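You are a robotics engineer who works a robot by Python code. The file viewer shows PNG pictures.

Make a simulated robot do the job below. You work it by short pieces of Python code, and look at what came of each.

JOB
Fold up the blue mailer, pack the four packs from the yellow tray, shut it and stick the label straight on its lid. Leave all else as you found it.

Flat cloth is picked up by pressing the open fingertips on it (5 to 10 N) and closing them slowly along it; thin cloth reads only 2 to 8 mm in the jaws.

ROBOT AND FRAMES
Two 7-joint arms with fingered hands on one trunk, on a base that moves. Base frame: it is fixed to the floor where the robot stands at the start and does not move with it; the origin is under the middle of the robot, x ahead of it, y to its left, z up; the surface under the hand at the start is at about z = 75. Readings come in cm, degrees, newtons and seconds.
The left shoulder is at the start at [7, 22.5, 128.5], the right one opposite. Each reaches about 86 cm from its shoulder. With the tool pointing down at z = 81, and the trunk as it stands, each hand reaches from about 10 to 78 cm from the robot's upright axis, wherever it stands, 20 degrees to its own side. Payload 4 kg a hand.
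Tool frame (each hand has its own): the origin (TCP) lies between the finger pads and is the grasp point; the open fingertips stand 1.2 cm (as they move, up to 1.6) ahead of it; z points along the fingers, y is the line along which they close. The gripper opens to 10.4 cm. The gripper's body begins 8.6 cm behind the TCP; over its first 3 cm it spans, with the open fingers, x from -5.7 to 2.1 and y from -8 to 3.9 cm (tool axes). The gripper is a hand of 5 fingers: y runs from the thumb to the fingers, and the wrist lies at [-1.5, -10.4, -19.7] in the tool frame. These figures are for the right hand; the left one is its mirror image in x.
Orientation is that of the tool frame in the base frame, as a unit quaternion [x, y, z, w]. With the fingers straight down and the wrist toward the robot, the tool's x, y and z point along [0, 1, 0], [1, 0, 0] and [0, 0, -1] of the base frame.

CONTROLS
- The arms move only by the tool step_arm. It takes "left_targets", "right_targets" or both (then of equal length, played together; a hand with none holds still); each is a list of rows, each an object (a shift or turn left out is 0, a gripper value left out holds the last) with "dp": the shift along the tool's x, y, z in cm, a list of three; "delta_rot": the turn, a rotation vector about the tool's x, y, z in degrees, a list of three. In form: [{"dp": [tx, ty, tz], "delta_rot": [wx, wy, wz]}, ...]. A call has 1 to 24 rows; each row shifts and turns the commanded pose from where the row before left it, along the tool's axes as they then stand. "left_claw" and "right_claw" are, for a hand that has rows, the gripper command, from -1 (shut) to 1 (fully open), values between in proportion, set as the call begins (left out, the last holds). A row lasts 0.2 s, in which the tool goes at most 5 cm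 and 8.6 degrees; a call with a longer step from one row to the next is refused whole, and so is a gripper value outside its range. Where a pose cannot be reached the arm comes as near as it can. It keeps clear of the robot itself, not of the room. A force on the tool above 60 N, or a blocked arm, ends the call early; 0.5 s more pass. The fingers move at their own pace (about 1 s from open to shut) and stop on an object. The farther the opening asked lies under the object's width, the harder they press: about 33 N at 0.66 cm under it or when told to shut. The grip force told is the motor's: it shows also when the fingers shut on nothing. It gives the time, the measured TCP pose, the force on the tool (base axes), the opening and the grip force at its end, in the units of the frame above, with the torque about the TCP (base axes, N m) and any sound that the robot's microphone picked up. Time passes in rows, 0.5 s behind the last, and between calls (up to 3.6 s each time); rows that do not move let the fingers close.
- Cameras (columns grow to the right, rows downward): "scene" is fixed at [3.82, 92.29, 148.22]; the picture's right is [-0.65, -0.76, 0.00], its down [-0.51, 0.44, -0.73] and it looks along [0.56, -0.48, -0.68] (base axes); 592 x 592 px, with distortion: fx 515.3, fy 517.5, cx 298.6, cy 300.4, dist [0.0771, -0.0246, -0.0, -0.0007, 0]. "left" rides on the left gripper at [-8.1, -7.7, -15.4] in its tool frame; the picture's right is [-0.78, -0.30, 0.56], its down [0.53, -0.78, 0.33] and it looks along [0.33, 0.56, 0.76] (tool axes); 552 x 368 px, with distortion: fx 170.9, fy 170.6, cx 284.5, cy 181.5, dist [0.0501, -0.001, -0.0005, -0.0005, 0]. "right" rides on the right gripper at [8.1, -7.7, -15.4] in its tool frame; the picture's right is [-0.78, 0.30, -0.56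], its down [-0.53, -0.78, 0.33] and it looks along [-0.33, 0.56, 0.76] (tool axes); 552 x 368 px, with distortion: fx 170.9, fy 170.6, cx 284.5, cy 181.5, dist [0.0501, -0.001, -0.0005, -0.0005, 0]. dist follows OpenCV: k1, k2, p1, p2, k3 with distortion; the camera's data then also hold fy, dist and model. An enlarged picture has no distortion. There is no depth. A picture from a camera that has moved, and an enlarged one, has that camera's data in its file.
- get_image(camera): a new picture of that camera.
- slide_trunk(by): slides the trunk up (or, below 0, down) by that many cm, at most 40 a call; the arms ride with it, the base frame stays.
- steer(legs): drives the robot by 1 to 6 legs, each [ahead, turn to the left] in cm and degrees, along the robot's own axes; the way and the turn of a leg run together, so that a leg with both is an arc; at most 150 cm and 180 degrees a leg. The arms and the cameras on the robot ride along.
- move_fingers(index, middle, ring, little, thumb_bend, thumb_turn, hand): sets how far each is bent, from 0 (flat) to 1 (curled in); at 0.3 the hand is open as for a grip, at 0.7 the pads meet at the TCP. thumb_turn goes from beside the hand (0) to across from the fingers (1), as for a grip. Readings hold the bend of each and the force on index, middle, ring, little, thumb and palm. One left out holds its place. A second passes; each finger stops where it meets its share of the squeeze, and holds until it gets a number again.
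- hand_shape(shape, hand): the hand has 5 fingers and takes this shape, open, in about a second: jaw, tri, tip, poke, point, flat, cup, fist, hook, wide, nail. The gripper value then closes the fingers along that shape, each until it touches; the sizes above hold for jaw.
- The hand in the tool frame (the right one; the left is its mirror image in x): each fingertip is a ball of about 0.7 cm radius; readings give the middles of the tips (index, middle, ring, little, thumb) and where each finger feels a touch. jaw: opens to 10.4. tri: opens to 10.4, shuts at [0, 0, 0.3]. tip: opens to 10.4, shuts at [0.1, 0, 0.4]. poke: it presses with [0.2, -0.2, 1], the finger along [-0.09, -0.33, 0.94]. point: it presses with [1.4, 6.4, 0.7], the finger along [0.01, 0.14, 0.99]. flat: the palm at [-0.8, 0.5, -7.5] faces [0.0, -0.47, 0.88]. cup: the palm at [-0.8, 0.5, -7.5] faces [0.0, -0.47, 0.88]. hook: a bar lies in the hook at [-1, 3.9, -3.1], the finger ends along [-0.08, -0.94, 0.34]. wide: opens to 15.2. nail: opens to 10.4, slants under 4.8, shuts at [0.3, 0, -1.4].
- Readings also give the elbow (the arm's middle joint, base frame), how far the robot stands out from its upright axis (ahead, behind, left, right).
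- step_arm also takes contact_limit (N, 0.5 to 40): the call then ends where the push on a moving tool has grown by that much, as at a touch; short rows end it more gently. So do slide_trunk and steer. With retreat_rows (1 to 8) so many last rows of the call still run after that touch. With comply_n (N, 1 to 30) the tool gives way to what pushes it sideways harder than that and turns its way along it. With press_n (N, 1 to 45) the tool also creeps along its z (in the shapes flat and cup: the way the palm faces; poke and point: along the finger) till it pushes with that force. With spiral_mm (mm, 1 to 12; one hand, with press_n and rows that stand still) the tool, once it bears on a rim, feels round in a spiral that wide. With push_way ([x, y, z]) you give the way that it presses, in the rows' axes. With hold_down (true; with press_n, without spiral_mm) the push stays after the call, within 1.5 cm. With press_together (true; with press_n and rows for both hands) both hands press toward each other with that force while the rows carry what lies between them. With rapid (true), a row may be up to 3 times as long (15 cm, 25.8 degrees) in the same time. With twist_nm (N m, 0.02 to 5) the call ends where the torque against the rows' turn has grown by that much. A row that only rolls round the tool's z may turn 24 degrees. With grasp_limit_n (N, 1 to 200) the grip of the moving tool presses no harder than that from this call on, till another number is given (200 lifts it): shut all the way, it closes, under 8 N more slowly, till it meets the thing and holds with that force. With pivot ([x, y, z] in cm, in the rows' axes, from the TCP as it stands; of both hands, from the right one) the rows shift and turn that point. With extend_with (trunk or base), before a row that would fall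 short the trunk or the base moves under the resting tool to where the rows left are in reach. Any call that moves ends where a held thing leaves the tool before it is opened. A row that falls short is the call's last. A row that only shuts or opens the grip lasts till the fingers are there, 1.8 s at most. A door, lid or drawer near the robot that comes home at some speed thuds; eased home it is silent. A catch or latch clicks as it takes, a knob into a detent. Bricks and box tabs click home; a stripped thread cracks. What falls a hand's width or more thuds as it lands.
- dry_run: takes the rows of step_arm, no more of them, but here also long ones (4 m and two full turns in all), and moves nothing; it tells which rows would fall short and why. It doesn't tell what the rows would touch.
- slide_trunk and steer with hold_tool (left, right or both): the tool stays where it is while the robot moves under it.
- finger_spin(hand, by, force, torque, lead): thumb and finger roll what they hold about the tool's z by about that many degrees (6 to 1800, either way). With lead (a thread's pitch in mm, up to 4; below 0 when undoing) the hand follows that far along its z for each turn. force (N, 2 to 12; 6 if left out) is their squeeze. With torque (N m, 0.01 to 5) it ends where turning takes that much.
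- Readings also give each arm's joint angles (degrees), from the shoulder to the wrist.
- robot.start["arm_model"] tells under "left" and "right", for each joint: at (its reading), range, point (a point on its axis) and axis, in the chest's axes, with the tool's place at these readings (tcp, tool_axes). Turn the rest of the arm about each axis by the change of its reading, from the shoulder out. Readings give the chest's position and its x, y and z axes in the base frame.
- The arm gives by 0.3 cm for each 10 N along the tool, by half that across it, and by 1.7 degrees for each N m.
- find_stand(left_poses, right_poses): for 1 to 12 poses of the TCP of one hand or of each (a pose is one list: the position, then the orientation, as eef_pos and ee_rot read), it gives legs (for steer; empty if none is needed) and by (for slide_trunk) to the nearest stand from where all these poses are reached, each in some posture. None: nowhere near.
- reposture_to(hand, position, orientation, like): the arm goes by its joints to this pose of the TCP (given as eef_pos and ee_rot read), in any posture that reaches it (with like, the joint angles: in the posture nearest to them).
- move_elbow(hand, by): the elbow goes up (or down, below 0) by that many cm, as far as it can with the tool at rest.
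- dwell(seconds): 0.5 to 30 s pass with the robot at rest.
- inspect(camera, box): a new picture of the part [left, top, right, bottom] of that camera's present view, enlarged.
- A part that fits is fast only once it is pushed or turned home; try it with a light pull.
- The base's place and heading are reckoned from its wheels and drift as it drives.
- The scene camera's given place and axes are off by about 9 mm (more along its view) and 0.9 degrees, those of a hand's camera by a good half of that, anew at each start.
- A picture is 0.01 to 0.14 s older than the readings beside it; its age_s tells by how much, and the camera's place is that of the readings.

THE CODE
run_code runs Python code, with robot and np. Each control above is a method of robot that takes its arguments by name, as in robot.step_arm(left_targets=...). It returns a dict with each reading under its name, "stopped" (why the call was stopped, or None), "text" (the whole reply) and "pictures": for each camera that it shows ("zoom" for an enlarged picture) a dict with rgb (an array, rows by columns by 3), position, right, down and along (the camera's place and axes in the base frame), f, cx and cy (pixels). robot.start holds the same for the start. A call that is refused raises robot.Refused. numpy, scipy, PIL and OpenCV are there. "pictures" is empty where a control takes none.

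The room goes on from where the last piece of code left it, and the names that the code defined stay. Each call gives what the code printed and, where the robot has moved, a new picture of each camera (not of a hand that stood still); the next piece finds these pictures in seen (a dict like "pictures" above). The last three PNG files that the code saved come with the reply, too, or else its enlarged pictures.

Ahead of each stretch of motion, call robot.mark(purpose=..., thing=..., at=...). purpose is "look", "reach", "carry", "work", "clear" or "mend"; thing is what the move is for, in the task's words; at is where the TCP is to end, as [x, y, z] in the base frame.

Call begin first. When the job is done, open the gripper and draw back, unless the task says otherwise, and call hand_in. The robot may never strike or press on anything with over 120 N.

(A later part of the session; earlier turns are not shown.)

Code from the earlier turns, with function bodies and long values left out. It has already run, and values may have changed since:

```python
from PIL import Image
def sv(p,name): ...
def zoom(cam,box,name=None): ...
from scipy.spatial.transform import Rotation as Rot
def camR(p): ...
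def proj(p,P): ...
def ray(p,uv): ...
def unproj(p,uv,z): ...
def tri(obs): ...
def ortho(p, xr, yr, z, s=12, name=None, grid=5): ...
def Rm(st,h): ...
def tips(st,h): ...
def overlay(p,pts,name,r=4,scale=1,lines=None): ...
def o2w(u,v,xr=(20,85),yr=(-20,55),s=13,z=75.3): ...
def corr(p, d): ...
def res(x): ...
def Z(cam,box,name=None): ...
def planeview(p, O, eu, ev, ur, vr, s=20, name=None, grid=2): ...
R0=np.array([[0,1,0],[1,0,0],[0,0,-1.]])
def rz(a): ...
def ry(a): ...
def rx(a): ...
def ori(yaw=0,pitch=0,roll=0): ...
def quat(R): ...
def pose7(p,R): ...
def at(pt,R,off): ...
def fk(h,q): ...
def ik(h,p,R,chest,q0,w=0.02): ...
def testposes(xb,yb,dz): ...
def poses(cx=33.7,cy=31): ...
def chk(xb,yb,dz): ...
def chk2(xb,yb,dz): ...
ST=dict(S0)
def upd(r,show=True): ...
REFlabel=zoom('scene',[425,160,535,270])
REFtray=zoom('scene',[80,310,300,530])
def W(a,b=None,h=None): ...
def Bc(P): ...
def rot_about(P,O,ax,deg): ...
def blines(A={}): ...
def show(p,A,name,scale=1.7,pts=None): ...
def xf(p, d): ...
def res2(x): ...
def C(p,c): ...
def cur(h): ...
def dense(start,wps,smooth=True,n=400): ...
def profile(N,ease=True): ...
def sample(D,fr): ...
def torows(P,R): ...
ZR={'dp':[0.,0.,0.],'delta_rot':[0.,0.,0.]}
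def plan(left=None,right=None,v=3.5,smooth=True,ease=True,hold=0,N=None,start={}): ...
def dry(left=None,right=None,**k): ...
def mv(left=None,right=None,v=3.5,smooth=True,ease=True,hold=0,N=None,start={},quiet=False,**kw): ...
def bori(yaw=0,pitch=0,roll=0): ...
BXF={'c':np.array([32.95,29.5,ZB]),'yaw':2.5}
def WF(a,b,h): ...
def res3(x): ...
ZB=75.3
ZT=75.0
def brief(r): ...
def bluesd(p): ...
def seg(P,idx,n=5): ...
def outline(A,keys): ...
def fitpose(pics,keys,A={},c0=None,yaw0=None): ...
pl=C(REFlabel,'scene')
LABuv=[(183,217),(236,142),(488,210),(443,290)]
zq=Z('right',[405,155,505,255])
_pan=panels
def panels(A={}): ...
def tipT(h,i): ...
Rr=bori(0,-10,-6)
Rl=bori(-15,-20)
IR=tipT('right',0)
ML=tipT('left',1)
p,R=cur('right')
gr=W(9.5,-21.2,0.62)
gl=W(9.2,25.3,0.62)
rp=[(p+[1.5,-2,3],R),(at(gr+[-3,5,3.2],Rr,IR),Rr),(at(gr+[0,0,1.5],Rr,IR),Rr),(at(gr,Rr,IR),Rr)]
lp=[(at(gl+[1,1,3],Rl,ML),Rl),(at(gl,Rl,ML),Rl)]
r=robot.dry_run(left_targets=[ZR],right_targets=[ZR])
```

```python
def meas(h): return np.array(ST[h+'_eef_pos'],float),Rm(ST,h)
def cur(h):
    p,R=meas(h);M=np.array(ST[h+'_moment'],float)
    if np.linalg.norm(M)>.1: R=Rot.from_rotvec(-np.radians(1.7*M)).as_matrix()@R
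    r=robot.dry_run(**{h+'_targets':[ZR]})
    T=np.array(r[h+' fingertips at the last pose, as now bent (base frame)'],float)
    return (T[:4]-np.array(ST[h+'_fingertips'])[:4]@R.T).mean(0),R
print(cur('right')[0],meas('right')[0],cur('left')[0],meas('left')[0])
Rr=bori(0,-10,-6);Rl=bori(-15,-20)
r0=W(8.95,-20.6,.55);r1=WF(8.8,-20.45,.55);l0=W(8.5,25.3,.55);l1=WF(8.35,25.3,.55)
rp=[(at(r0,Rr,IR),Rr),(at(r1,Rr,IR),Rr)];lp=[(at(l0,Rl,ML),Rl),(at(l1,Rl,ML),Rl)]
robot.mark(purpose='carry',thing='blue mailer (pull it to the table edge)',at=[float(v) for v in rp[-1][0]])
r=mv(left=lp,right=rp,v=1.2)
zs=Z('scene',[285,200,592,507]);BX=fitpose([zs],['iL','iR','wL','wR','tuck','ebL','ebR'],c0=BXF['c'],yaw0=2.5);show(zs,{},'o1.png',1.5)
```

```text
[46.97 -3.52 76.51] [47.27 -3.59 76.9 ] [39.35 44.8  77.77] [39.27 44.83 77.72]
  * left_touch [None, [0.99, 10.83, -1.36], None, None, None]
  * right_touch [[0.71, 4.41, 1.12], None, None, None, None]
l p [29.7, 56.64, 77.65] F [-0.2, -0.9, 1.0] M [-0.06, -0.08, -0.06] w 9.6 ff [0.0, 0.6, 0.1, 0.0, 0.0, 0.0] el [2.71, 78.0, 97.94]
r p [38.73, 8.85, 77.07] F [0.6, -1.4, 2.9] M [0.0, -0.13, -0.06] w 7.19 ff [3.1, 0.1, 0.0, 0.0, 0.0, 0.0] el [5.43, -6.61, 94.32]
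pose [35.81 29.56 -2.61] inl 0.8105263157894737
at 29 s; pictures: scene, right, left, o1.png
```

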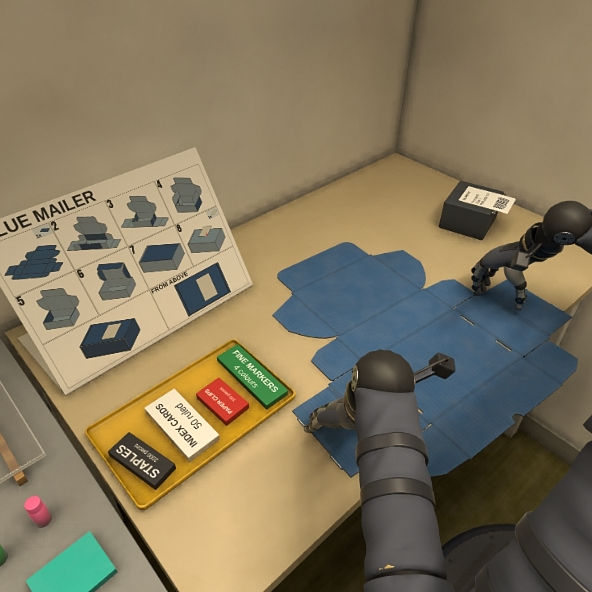

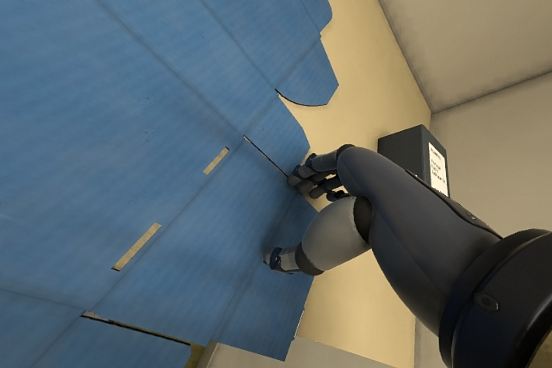

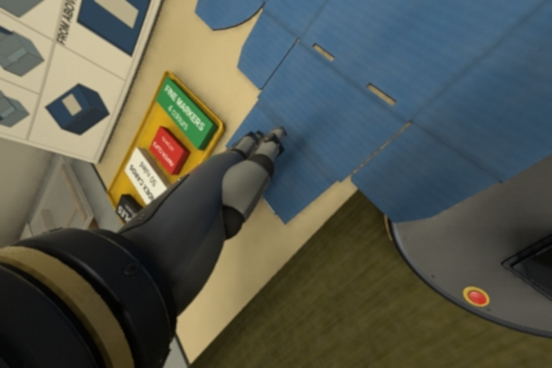

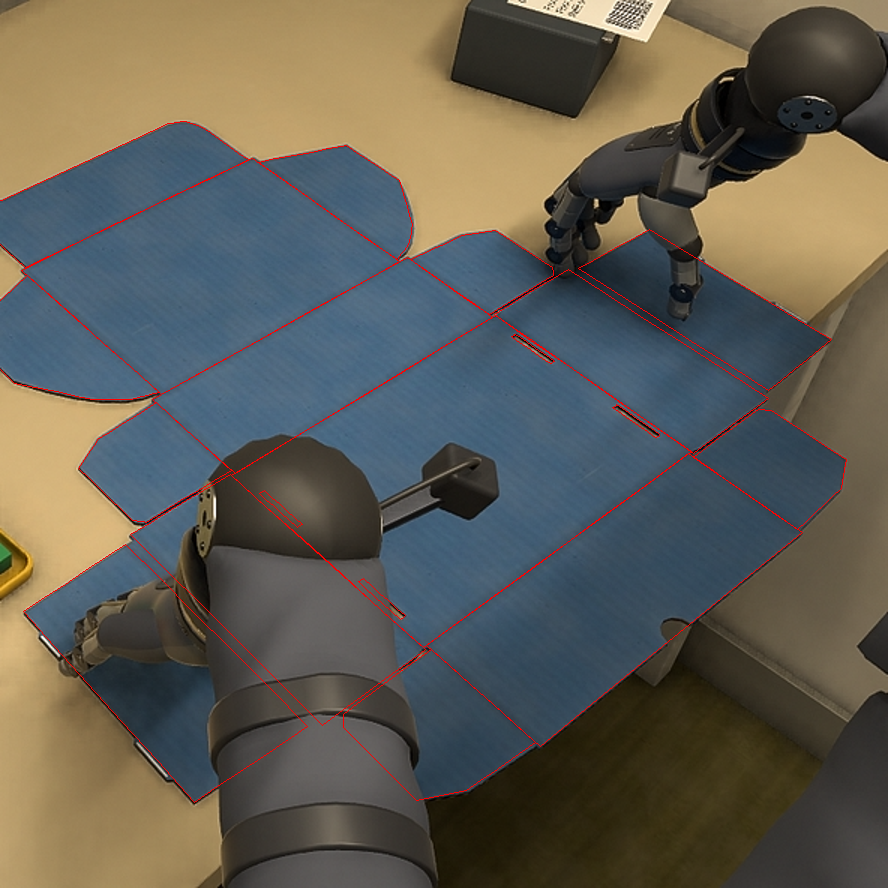

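```python
print(Bc(tips(ST,'right'))[:2],Bc(tips(ST,'left'))[:3],ST['left_fingertips'],ST['left_bend'])
Rl=ori(-10,-42);pl_,Rl_=cur('left');tl=tips(ST,'left')[1]
g=W(9.0,25.5,0.42)
lp=[(at(tl+[1.5,0,1.6],ori(-12,-26),ML),ori(-12,-26)),(at(g+[0,0,1.2],Rl,ML),Rl),(at(g,Rl,ML),Rl)]
robot.mark(purpose='mend',thing='blue mailer (finger behind its left back edge again)',at=[float(v) for v in lp[-1][0]])
dry(left=lp);r=mv(left=lp,v=3)
print(Bc(tips(ST,'left'))[:3])
```

```text
[[  7.91 -19.73   0.47]
 [  8.   -21.44   0.76]] [[ 2.08 23.77  1.38]
 [ 3.43 25.7   0.62]
 [ 3.05 28.16  1.35]] [[-1.18, 9.55, -2.45], [0.97, 10.72, -2.06], [3.31, 9.69, -2.46], [5.43, 7.34, -3.23], [-3.99, 5.75, -4.72]] [0.01, 0.0, 0.0, 0.04, 0.7, 0.0]
6 rows; every row is in reach
left fingertips at the last pose, as now bent (base frame): [[45.2, 52.4, 76.8], [46.1, 54.5, 75.7], [46.0, 56.8, 76.7], [45.2, 59.1, 78.9], [43.3, 49.9, 81.1]]
  * left_touch [None, None, [3.28, 10.1, -1.94], None, None]
  * right_touch [[0.66, 4.19, 1.16], None, None, None, None]
l p [36.7, 55.24, 81.36] F [-0.2, -0.6, 0.2] M [0.03, -0.1, 0.02] w 9.6 ff [0.0, 0.0, 1.0, 0.0, 0.0, 0.0] el [17.03, 73.26, 98.58]
r p [38.7, 8.9, 77.05] F [-0.8, 0.8, 3.3] M [0.01, -0.09, -0.02] w 7.06 ff [2.8, 0.0, 0.0, 0.0, 0.0, 0.0] el [5.17, -6.18, 94.31]
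[[ 8.26 23.4   1.55]
 [ 9.01 25.57  0.43]
 [ 8.94 27.84  1.46]]
at 30 s; pictures: scene, left
```

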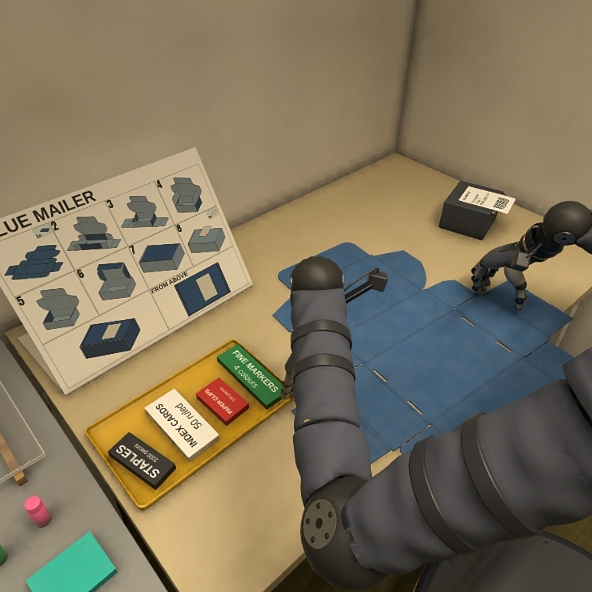

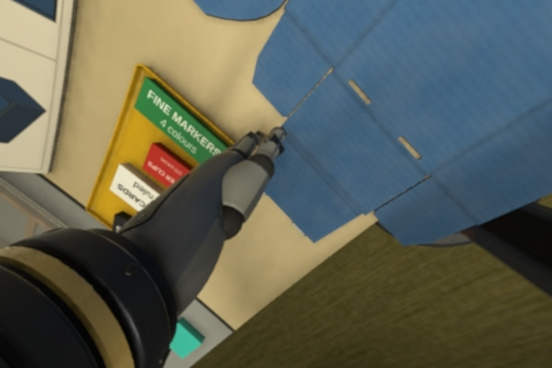

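```python
a=Z('right',[250,130,350,230]);overlay(a,tips(ST,'right'),'z1.png',scale=1.5,lines=blines())
a=Z('left',[200,80,320,200]);overlay(a,tips(ST,'left'),'z2.png',scale=1.5,lines=blines())
a=zoom('scene',[80,310,300,530]);Image.fromarray(np.r_[a['rgb'][:300],REFtray['rgb'][:300],np.abs(a['rgb'].astype(int)-REFtray['rgb']).astype(np.uint8)]).save('z3.png')
print(ST['right_fingertips'])
```

```text
[[0.55, 4.14, 0.3], [-1.14, 4.18, 0.4], [-2.61, 4.36, 0.02], [-4.29, 4.34, -1.28], [-0.03, -4.24, 0.31]]
at 30 s; pictures: z1.png, z2.png, z3.png
```

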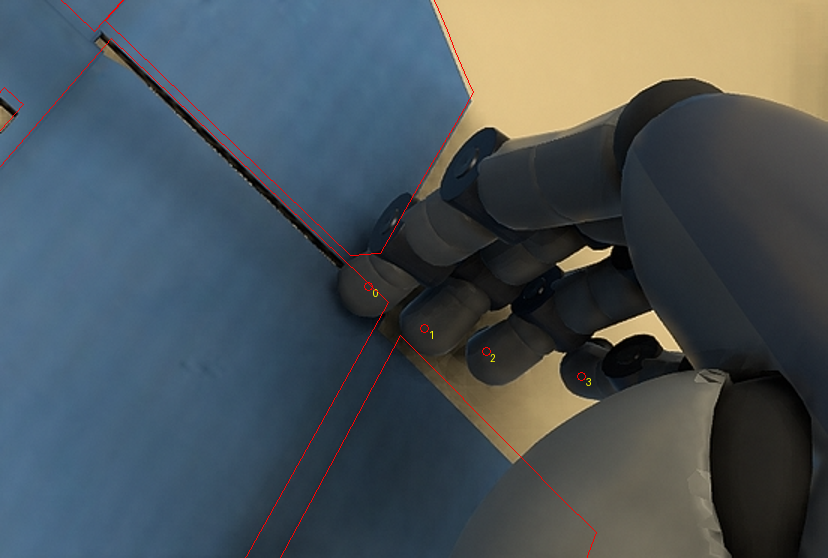

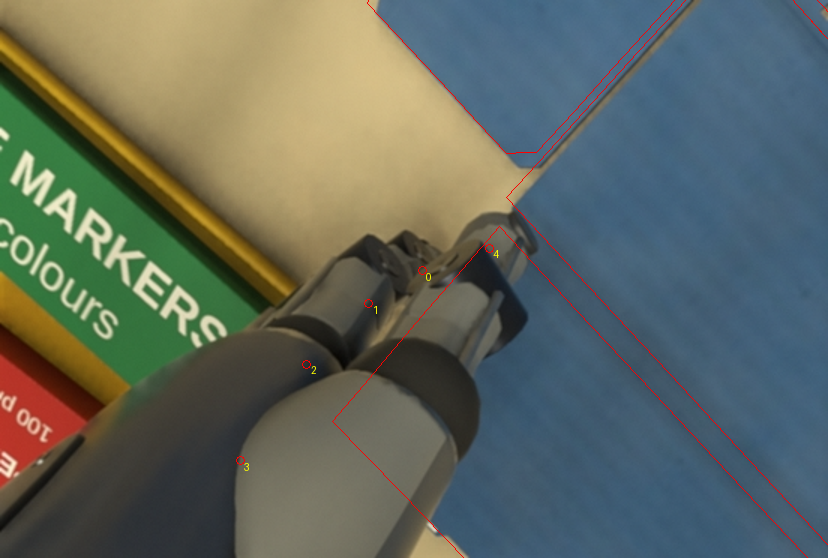

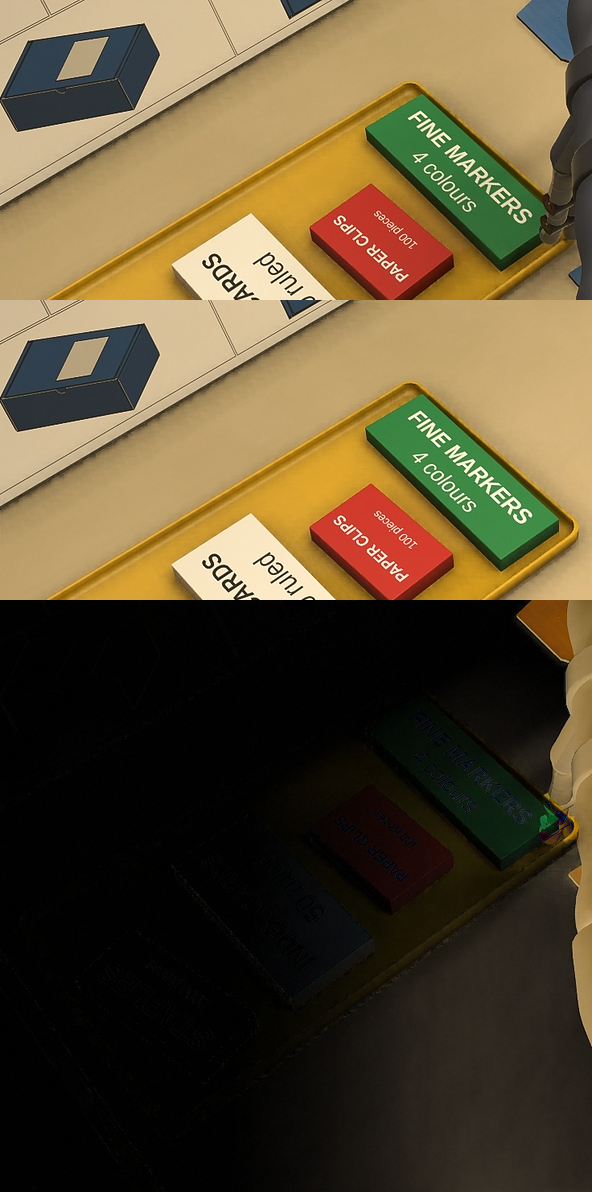

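```python
def ypr(R):
    e=Rot.from_matrix(R@R0.T).as_euler('ZYX',degrees=True);return np.array([e[0],-e[1],e[2]])
print(ypr(Rm(ST,'right')),ypr(Rm(ST,'left')),tips(ST,'right')[:3],cur('right')[0],cur('left')[0])
print(r['text'])
```

```text
[  1.43 -10.15  -5.9 ] [-10.01 -41.65  -0.08] [[42.7   9.52 75.97]
 [42.79  7.83 76.04]
 [43.1   6.41 76.53]] [38.66  8.84 77.  ] [36.74 55.11 81.35]
clock: 30.4
left_eef_pos: [36.7, 55.24, 81.36]
left_ee_rot: [0.716, 0.601, -0.229, -0.272]
left_ft_force: [-0.2, -0.6, 0.2]
left_moment: [0.03, -0.1, 0.02]
left_gripper_width: 9.6
left_finger_force: 0.1
left_shape: flat
left_bend: [0.01, 0.0, 0.01, 0.02, 0.7, 0.0]
left_finger forces: [0.0, 0.0, 1.0, 0.0, 0.0, 0.0]
left_fingertips: [[-1.18, 9.55, -2.45], [1.07, 10.64, -1.93], [3.31, 9.69, -2.46], [5.51, 7.25, -3.32], [-3.99, 5.75, -4.72]]
left_touch: [-, -, [3.28, 10.1, -1.94], -, -]
left_joint angles: [29.3, 33.7, -39.8, 99.7, 46.4, -105.1, 27.8]
left_elbow: [17.03, 73.26, 98.58]
right_eef_pos: [38.7, 8.9, 77.05]
right_ee_rot: [0.691, 0.715, -0.099, -0.025]
right_ft_force: [-0.8, 0.8, 3.3]
right_moment: [0.01, -0.09, -0.02]
right_gripper_width: 7.06
right_finger_force: 0.1
right_shape: jaw
right_bend: [0.43, 0.43, 0.43, 0.43, 0.43, 0.99]
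right_finger forces: [2.8, 0.0, 0.0, 0.0, 0.0, 0.0]
right_fingertips: [[0.55, 4.14, 0.3], [-1.14, 4.18, 0.4], [-2.61, 4.36, 0.02], [-4.29, 4.34, -1.28], [-0.03, -4.24, 0.31]]
right_touch: [[0.66, 4.19, 1.16], -, -, -, -]
right_joint angles: [-1.6, 32.2, -20.1, 116.8, 12.2, -80.2, 28.3]
right_elbow: [5.17, -6.18, 94.31]
left joints allow a turn about the tool's z of: [120.0, -130.0]
trunk travel left (down, up): [-72.0, 22.0]
robot x, y, heading: [-4.38, 32.82, 1.5]
stands out: [52.3, 27.0, 47.8, 47.1]
chest position: [-3.91, 32.91, 122.54]
chest axes: [[0.9995, 0.0306, 0.0003], [-0.0306, 0.9995, -0.0001], [-0.0003, 0.0001, 1.0]]
at 30 s; pictures: scene
```

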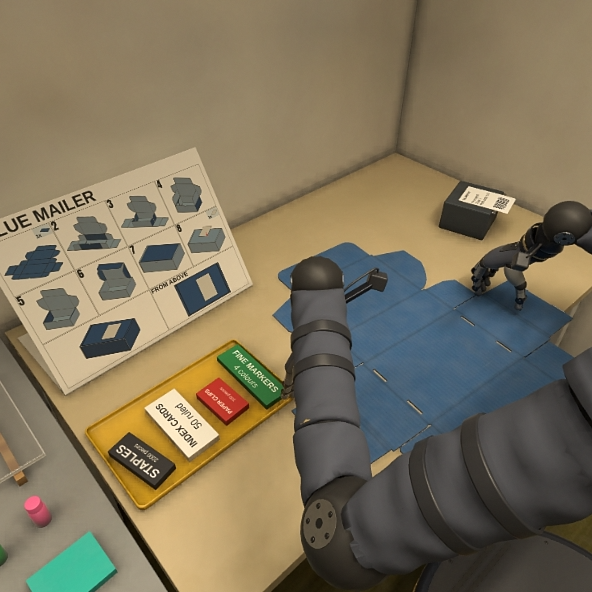

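```python
IR=np.array([0.59,4.16,0.39]);Rr=ori(1.5,-10,-6);t=tips(ST,'right')[0]
g=W(9.2,-22.3,.48)
rp=[(at(t+[.5,-.7,.8],Rr,IR),Rr),(at(g+[0,0,.6],Rr,IR),Rr),(at(g,Rr,IR),Rr)]
robot.mark(purpose='mend',thing='blue mailer (finger behind its right back edge again)',at=[float(v) for v in rp[-1][0]])
r=mv(right=rp,v=1.5)
BXF={'c':np.array([32.95,29.0,ZB]),'yaw':2.5}
Rl=ori(-10,-42)
rp=[(at(WF(8.2,-22.3,.48),Rr,IR),Rr)];lp=[(at(WF(8.05,25.5,.38),Rl,ML),Rl)]
robot.mark(purpose='carry',thing='blue mailer (pull it to the table edge)',at=[float(v) for v in lp[-1][0]])
r=mv(left=lp,right=rp,v=.6)
zs=Z('scene',[270,200,592,522]);BX=fitpose([zs],['iR','wL','wR','tuck','ebL','ebR','efR'],c0=BXF['c'],yaw0=2.5);show(zs,{},'o1.png',1.5)
```

```text
* left_touch [None, None, [3.34, 10.09, -2.06], None, None]
l p [36.69, 55.25, 81.35] F [0.3, 0.0, 1.7] M [-0.02, -0.1, -0.05] w 9.6 ff [0.1, 0.1, 1.0, 0.0, 0.0, 0.0] el [16.89, 73.36, 98.48]
r p [39.94, 6.17, 77.12] F [-1.3, 0.9, -0.2] M [0.05, 0.0, -0.03] w 6.94 ff [0.0, 0.0, 0.0, 0.1, 0.0, 0.0] el [5.65, -7.59, 94.77]
  * left_touch [None, [0.97, 10.74, -1.49], None, None, None]
  * right_touch [[0.97, 4.4, 1.11], None, None, None, None]
l p [30.59, 55.41, 81.37] F [1.3, -0.3, 0.9] M [0.01, -0.12, -0.03] w 9.6 ff [0.0, 1.0, 0.0, 0.0, 0.0, 0.0] el [13.27, 76.56, 99.57]
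r p [38.3, 6.46, 77.06] F [0.2, -0.2, 3.4] M [0.03, -0.08, 0.02] w 7.07 ff [2.5, 0.1, 0.1, 0.1, 0.1, 0.0] el [4.2, -8.2, 95.0]
pose [33.37 29.05  2.29] inl 0.7764705882352941
at 34 s; pictures: scene, right, left, o1.png
```

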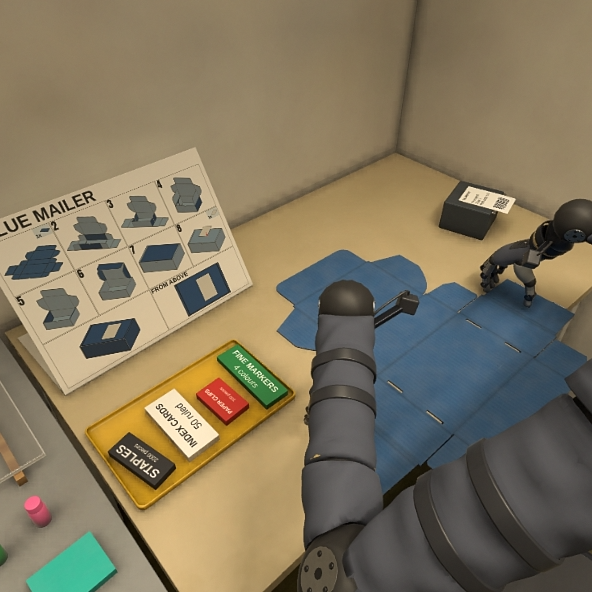

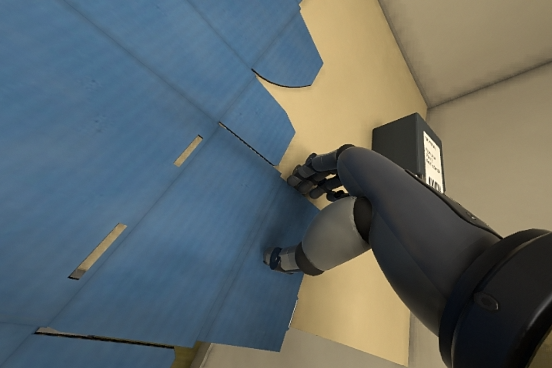

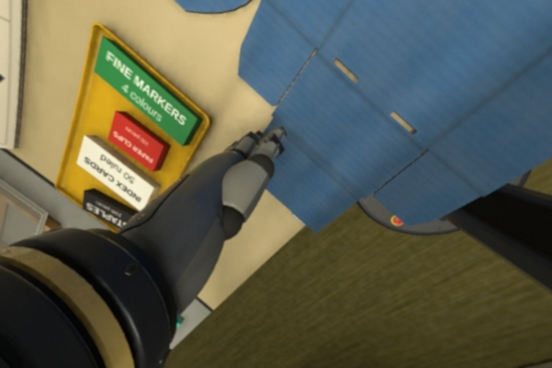

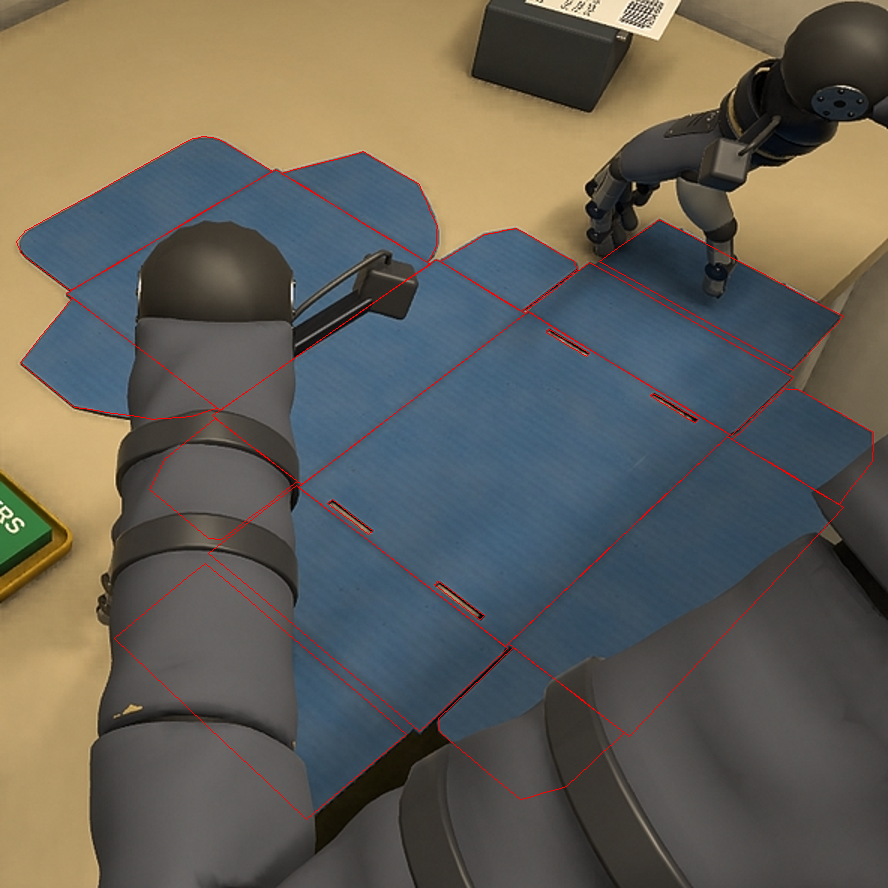

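```python
ea,eb,ez=rz(BX['yaw']).T
pl=C(seen['left'],'left');pr=C(seen['right'],'right')
planeview(pl,W(0,0,-.3),-eb,ea,(-45,5),(-18,28),18,'o1.png');planeview(pr,W(0,0,-.3),-eb,ea,(5,55),(-18,28),18,'o2.png')
fitpose([Z('left',[200,0,500,300])],['wL','ebL','efL','iL','front']);fitpose([Z('right',[150,0,450,368])],['wR','ebR','iR'])
```

```text
pose [33.07 28.83  2.88] inl 0.4
pose [33.46 29.08  2.63] inl 0.725
at 34 s; pictures: o1.png, o2.png
```

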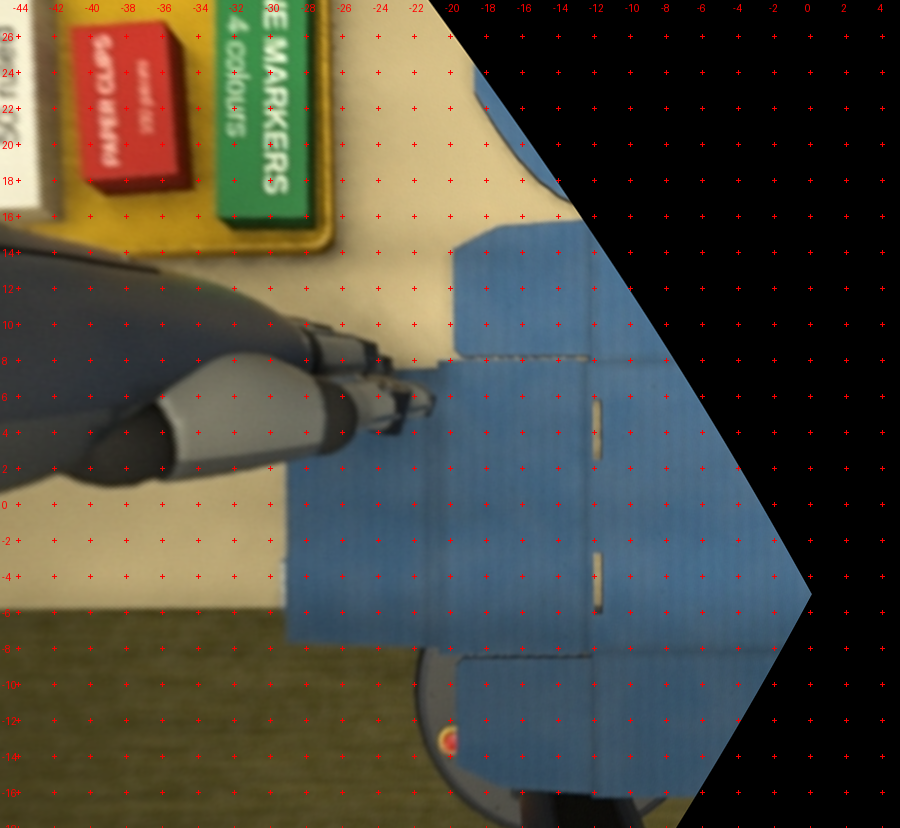

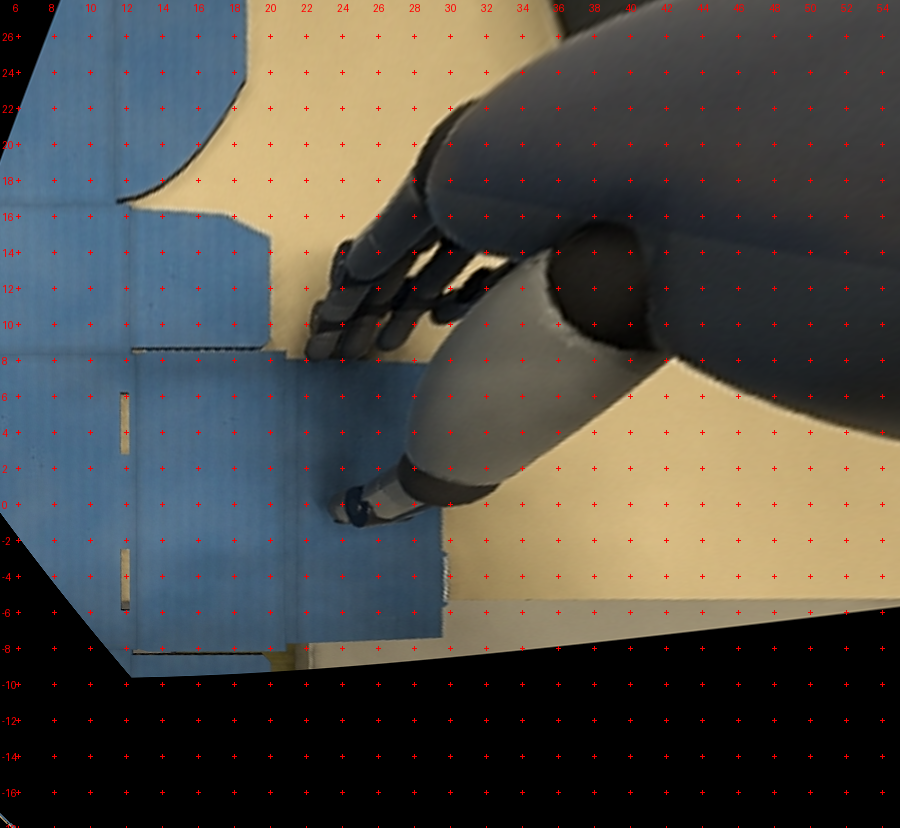

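```python
BX={'c':np.array([33.35,29.0,ZB]),'yaw':2.5}
pr_,Rr_=cur('right');pl_,Rl_=cur('left')
Rh=bori(0,.6);ph=W(-3.05,.3,1.6)
rp=[(pr_+[0,1,2.5],Rr_),(ph+[1,-4,2],Rh),(ph,Rh)]
Rw=ori(-55,4);ML=np.array([1.12,10.55,-1.93])
tl=tips(ST,'left')[1]
lp=[(at(tl+[1,-1.5,3],ori(-15,-36),ML),ori(-15,-36)),(at(W(20,21,4),ori(-45,-4),ML),ori(-45,-4)),(at(W(24.3,21.8,1.8),Rw,ML),Rw)]
robot.mark(purpose='reach',thing='blue mailer (floor, and the lid wing)',at=[float(v) for v in ph])
dry(left=lp,right=rp);r=mv(left=lp,right=rp,v=4)
p,R=cur('right')
robot.mark(purpose='work',thing='blue mailer (hold its floor down)',at=[float(p[0]),float(p[1]),76.5])
r=mv(right=[(p+[0,0,-.3],R)],N=1,hold=4,press_n=10,hold_down=True)
print(Bc(tips(ST,'right')))
```

```text
13 rows; every row is in reach
left fingertips at the last pose, as now bent (base frame): [[54.2, 51.3, 77.6], [56.7, 51.7, 77.3], [57.9, 53.7, 77.5], [58.3, 57.0, 78.2], [49.6, 53.0, 79.5]]
right fingertips at the last pose, as now bent (base frame): [[34.4, 29.9, 76.6], [34.4, 28.2, 76.6], [34.6, 26.6, 77.0], [34.8, 25.1, 78.3], [25.9, 28.9, 76.7]]
l p [49.74, 59.56, 74.35] F [-0.7, 1.3, 0.3] M [0.01, -0.01, -0.01] w 9.6 ff [0.0, 0.0, 0.0, 0.1, 0.1, 0.1] el [14.82, 76.32, 99.91]
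r p [30.15, 29.22, 76.9] F [0.4, 0.4, -0.4] M [-0.04, -0.03, -0.01] w 7.03 ff [0.0, 0.0, 0.1, 0.0, 0.0, 0.0] el [-0.84, 4.56, 90.39]
  * left_mean force [-0.4, -0.01, -0.37]
  * right_mean force [0.31, -1.14, 10.67]
  * right_still pressing with 10
  * right_touch [None, [-0.98, 4.06, 1.24], None, None, [0.36, -4.88, 1.13]]
l p [49.73, 59.62, 74.39] F [0.3, 0.4, 0.1] M [-0.01, 0.01, 0.0] w 9.6 ff [0.1, 0.1, 0.1, 0.1, 0.0, 0.1] el [14.91, 76.49, 99.96]
r p [30.24, 29.17, 76.39] F [-0.2, -1.3, 8.3] M [-0.07, -0.11, -0.07] w 6.95 ff [0.1, 5.9, 0.0, 0.0, 3.1, 0.0] el [-0.86, 4.51, 90.38]
[[ 1.12  0.92  0.72]
 [ 0.96 -0.74  0.8 ]
 [ 1.27 -2.29  1.08]
 [ 1.25 -3.97  2.37]
 [-7.53  0.28  0.72]]
at 38 s; pictures: scene, right, left
```

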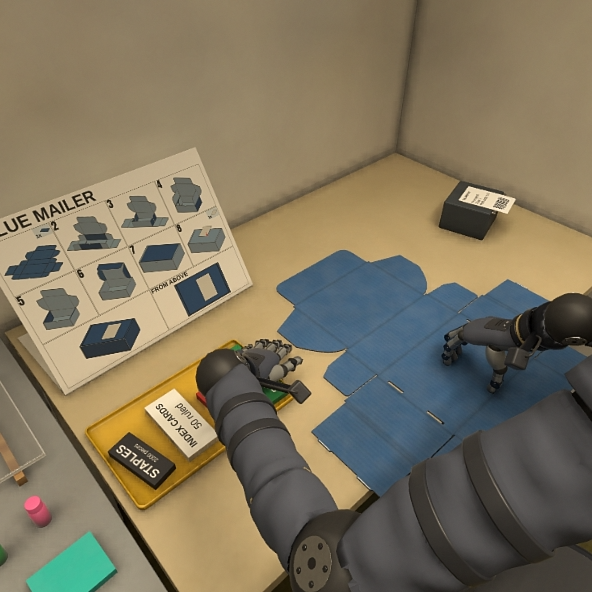

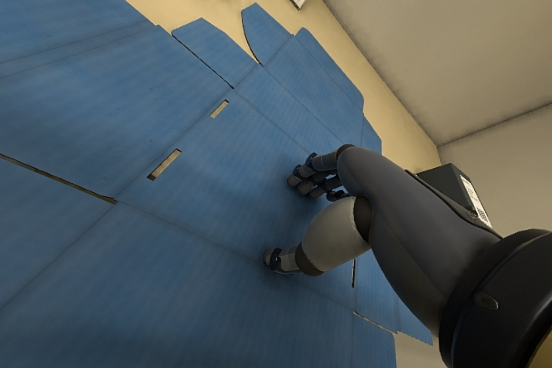

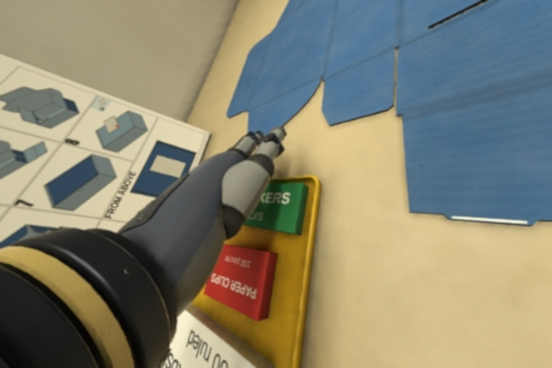

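```python
ea,eb,ez=rz(BX['yaw']).T
def arc(p,R,O,ax,deg,n=6):
    out=[]
    for t in np.linspace(0,deg,n+1)[1:]:
        Q=Rot.from_rotvec(np.radians(t)*np.array(ax)).as_matrix();out.append((O+Q@(p-O),Q@R))
    return out
EDGE=W(-5.5,0,-.3)
p,R=cur('right');rp=arc(p,R,EDGE,-eb,16)
dry(right=rp)
robot.mark(purpose='work',thing='blue mailer (tip it over the table edge to raise its back)',at=[float(v) for v in rp[-1][0]])
r=mv(right=rp,N=8,hold=2,press_n=10,hold_down=True)
Z('left',[200,0,440,200],'z1.png');Z('scene',[260,220,480,440],'z2.png');
```

```text
3 rows; every row is in reach
right fingertips at the last pose, as now bent (base frame): [[33.9, 30.0, 77.4], [33.9, 28.3, 77.5], [34.1, 26.7, 77.8], [33.9, 25.1, 79.1], [25.7, 29.0, 75.1]]
  * left_mean force [0.12, -0.03, 0.21]
  * right_mean force [-1.76, -0.98, 11.42]
  * right_still pressing with 10
  * right_touch [None, [-0.9, 4.2, 1.19], None, None, [0.4, -4.73, 1.11]]
l p [49.72, 59.62, 74.44] F [0.4, 0.6, 0.1] M [-0.03, -0.02, 0.01] w 9.6 ff [0.0, 0.0, 0.0, 0.0, 0.0, 0.0] el [14.91, 76.49, 99.96]
r p [29.64, 29.21, 77.03] F [-1.8, -0.6, 11.3] M [-0.01, 0.42, 0.04] w 6.94 ff [0.1, 1.3, 0.0, 0.1, 10.0, 0.0] el [-4.84, 2.52, 91.49]
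at 41 s; pictures: scene, right, z1.png, z2.png
```

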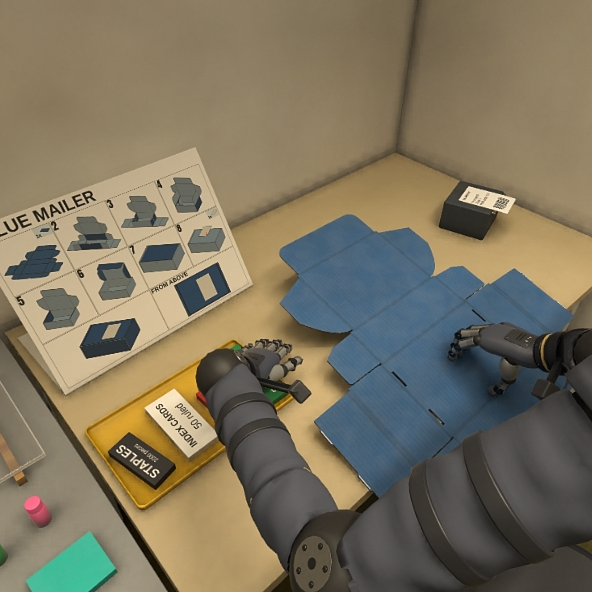

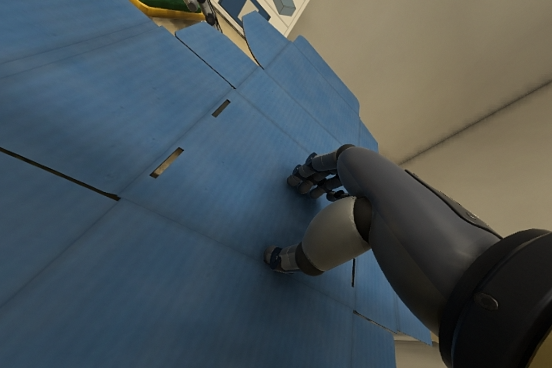

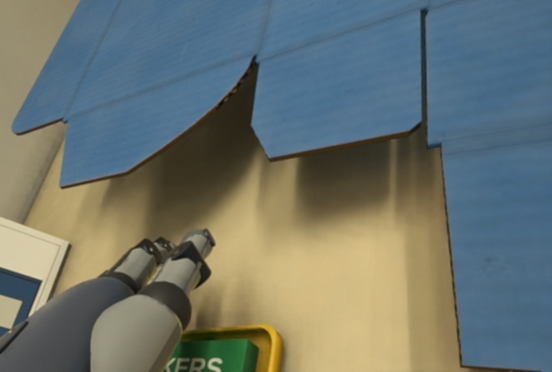

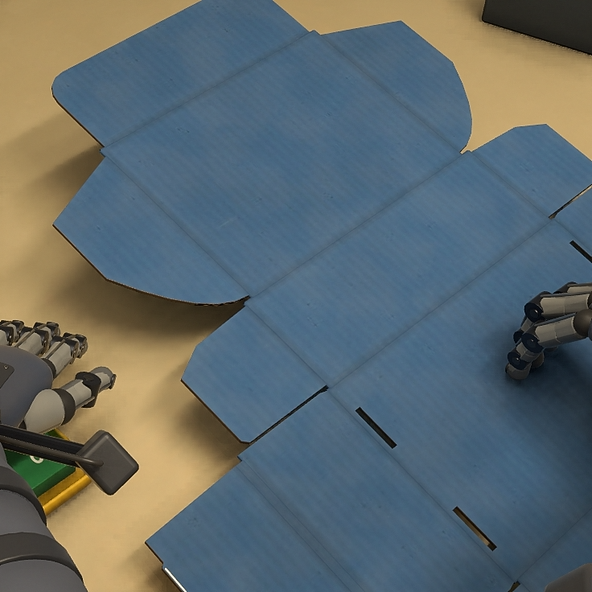

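```python
a=Z('left',[200,0,440,200]);b=Z('scene',[260,220,480,440])
for n,u,v in(('wing23',(128,172),(106,279)),('wing29',(61,186),(53,225)),('ear14.5',(269,157),(181,380)),('lidcrease',(257,56),(247,297)),('backcrease',(424,10),(327,387)),('tuckcrease',(65,121),(103,149))):
    X,e=tri([(a,u),(b,v)]);print(n,Bc(X),np.round(e,2))
print(ypr(Rm(ST,'right')))
```

```text
wing23 [22.63 18.09  6.18] [0.13 0.13]
wing29 [28.12 18.14  7.5 ] [0.11 0.11]
ear14.5 [13.49 19.9   4.82] [0.11 0.11]
lidcrease [15.56 11.56  5.15] [0.21 0.21]
backcrease [ 7.63 12.33  3.36] [0.09 0.09]
tuckcrease [31.43 10.59  8.18] [0.05 0.05]
[ 3.1  15.78  0.06]
at 41 s; pictures: 200_zoom.png, 201_zoom.png
```

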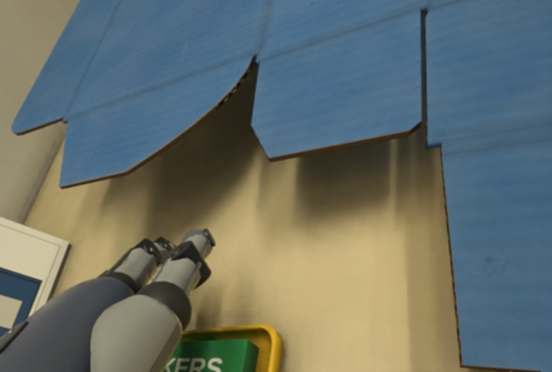

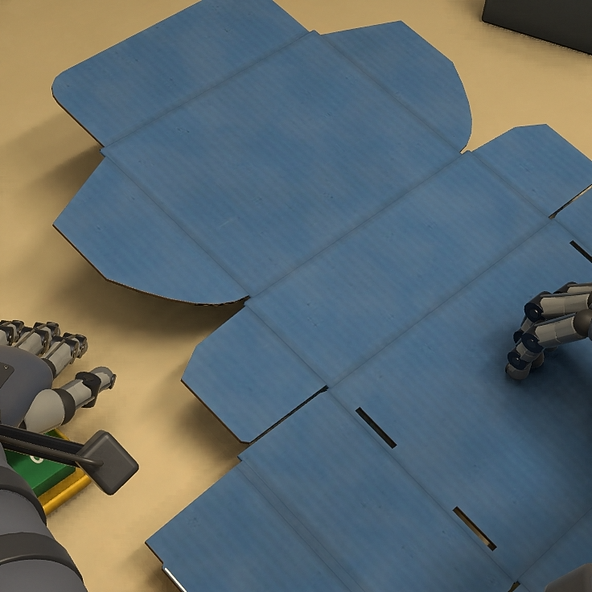

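```python
FL=np.array([[-1.18,9.55,-2.45],[1.12,10.55,-1.93],[3.31,9.69,-2.46],[5.44,7.28,-3.31],[-3.99,5.75,-4.72]])
Rw=bori(-65,12);g=W(25,11.8,2.4)
lp=[(at(W(23.5,17,2.3),bori(-62,8),FL[0]),bori(-62,8)),(at(g,Rw,FL[0]),Rw)]
robot.mark(purpose='reach',thing='blue mailer (under the lid)',at=[float(v) for v in lp[-1][0]])
dry(left=lp);r=mv(left=lp,v=2.5);print(Bc(tips(ST,'left')))
p,R=cur('right');rp=arc(p,R,EDGE,-eb,-16.3)
robot.mark(purpose='work',thing='blue mailer (floor flat again, hold it down)',at=[float(v) for v in rp[-1][0]])
r=mv(right=rp,N=8,hold=3,press_n=18,hold_down=True);print(Bc(tips(ST,'right')),ypr(Rm(ST,'right')))
```

```text
5 rows; every row is in reach
left fingertips at the last pose, as now bent (base frame): [[57.8, 41.9, 77.7], [60.3, 41.9, 77.4], [61.8, 43.7, 77.7], [62.6, 47.0, 78.2], [53.3, 44.4, 79.1]]
  * right_still pressing with 10
  * right_touch [None, [-0.9, 4.27, 1.22], None, None, [0.43, -4.8, 1.0]]
l p [54.76, 50.34, 73.18] F [0.0, 0.7, -1.0] M [-0.03, -0.02, -0.02] w 9.6 ff [0.2, 0.1, 0.0, 0.1, 0.0, 0.3] el [19.46, 69.14, 98.01]
r p [29.69, 29.19, 77.01] F [-0.7, -0.4, 9.2] M [-0.02, 0.29, 0.02] w 6.77 ff [0.0, 1.6, 0.1, 0.0, 7.3, 0.1] el [-4.84, 2.52, 91.49]
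[[24.9  11.85  2.08]
 [27.48 11.81  2.01]
 [29.03 13.52  2.35]
 [29.89 16.73  2.65]
 [20.6  14.5   3.68]]
  * left_mean force [0.2, 0.94, -2.6]
  * left_touch [[-1.6, 7.3, -6.88], None, None, None, None]
  * right_mean force [-2.7, -1.68, 17.52]
  * right_still pressing with 18
  * right_touch [None, [-1.03, 4.2, 1.2], None, None, [0.37, -4.84, 1.07]]
l p [54.61, 50.2, 73.21] F [-0.7, 1.6, -2.0] M [0.04, 0.01, 0.0] w 9.6 ff [2.5, 0.0, 0.0, 0.0, 0.0, 0.1] el [19.46, 69.14, 98.01]
r p [30.37, 29.21, 76.4] F [-3.0, -1.2, 17.0] M [-0.07, -0.11, -0.02] w 6.97 ff [0.1, 10.3, 0.0, 0.0, 6.7, 0.0] el [-1.34, 4.95, 90.13]
[[ 1.25  0.94  0.73]
 [ 1.33 -0.75  0.78]
 [ 1.4  -2.26  1.1 ]
 [ 1.38 -3.94  2.39]
 [-7.26  0.36  0.83]] [2.67 0.41 0.23]
at 45 s; pictures: scene, right, left
```

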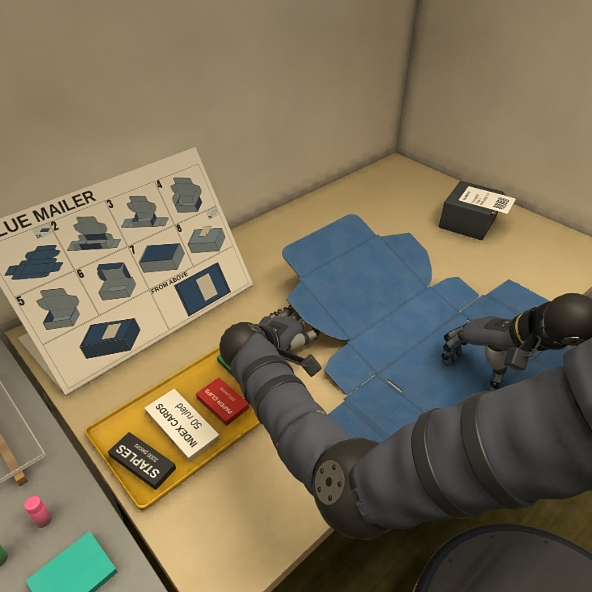

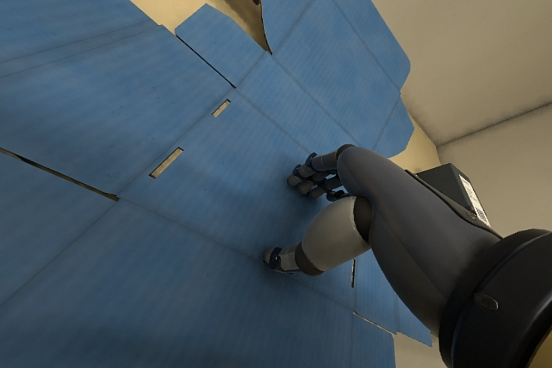

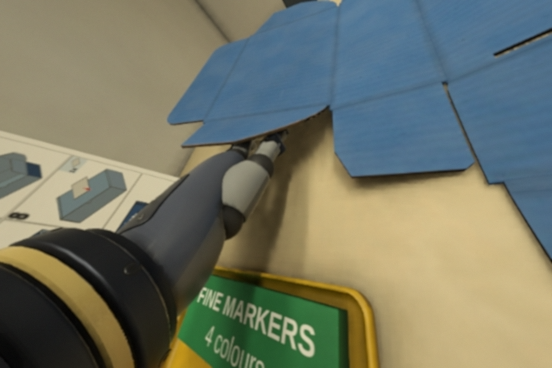

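```python
p,R=cur('right')
r=mv(right=[(p,R)],N=1,hold=2,press_n=24,hold_down=True,quiet=True)
def backpose(th,rad=17,b=11.8):
    t=np.radians(th);f=min(th/80,1)
    R=bori(-65-13*f,12-6*f)
    g=W(8.1+rad*np.cos(t)+1.1*np.sin(t),b,rad*np.sin(t)-1.1*np.cos(t))
    return at(g,R,FL[0]),R
lp=[backpose(t) for t in(20,30,40,50,60,70,78)]
dry(left=lp)
robot.mark(purpose='work',thing='blue mailer (fold the back wall up)',at=[float(v) for v in lp[-1][0]])
r=mv(left=lp,v=2,hold=3);print(Bc(tips(ST,'left')))
```

```text
8 rows; every row is in reach
left fingertips at the last pose, as now bent (base frame): [[45.6, 41.3, 91.8], [48.1, 40.8, 91.3], [49.9, 42.2, 91.7], [51.4, 45.3, 92.3], [41.7, 44.6, 93.5]]
  * left_mean force [1.02, 0.57, 0.05]
  * left_touch [None, None, None, None, [-4.72, 6.34, -4.79]]
  * right_mean force [-4.28, -2.8, 24.66]
  * right_still pressing with 24
  * right_touch [None, [-0.95, 4.26, 1.21], None, None, [0.46, -4.81, 1.1]]
l p [44.38, 50.48, 88.32] F [0.7, 1.3, 0.7] M [-0.04, 0.06, 0.03] w 0.0 ff [0.1, 0.0, 0.0, 0.0, 1.2, 0.0] el [16.15, 78.21, 103.07]
r p [30.34, 29.23, 76.39] F [-2.4, -2.5, 24.6] M [-0.12, 0.13, -0.2] w 6.86 ff [0.0, 12.0, 0.0, 0.0, 12.7, 0.0] el [-1.51, 4.9, 90.52]
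[[12.82 11.62 16.53]
 [15.28 11.13 16.08]
 [17.17 12.44 16.49]
 [18.8  15.36 17.06]
 [ 9.17 15.08 18.28]]
at 50 s; pictures: scene, left
```

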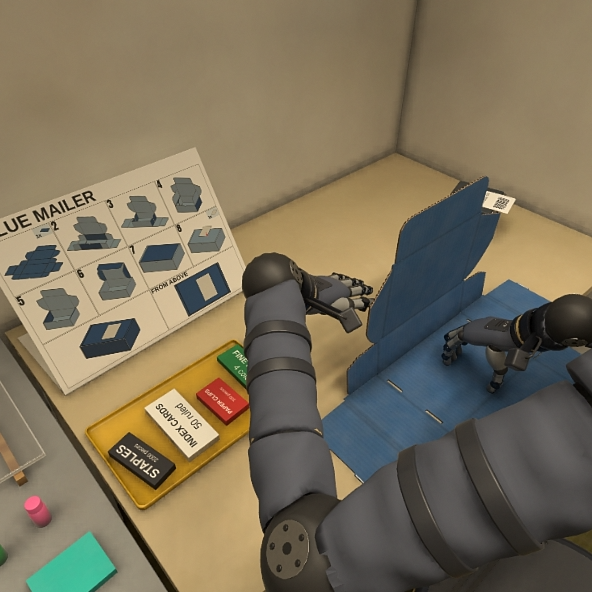

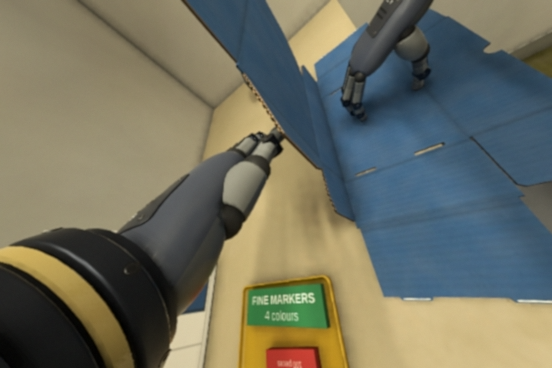

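```python
A={'back':87,'lid':4}
pr=Z('right',[100,0,468,368]);ps=Z('scene',[320,160,560,400]);pl=Z('left',[170,0,470,300])
show(pr,A,'o1.png');show(ps,A,'o2.png');show(pl,A,'o3.png')
```

```text
at 50 s; pictures: o1.png, o2.png, o3.png
```

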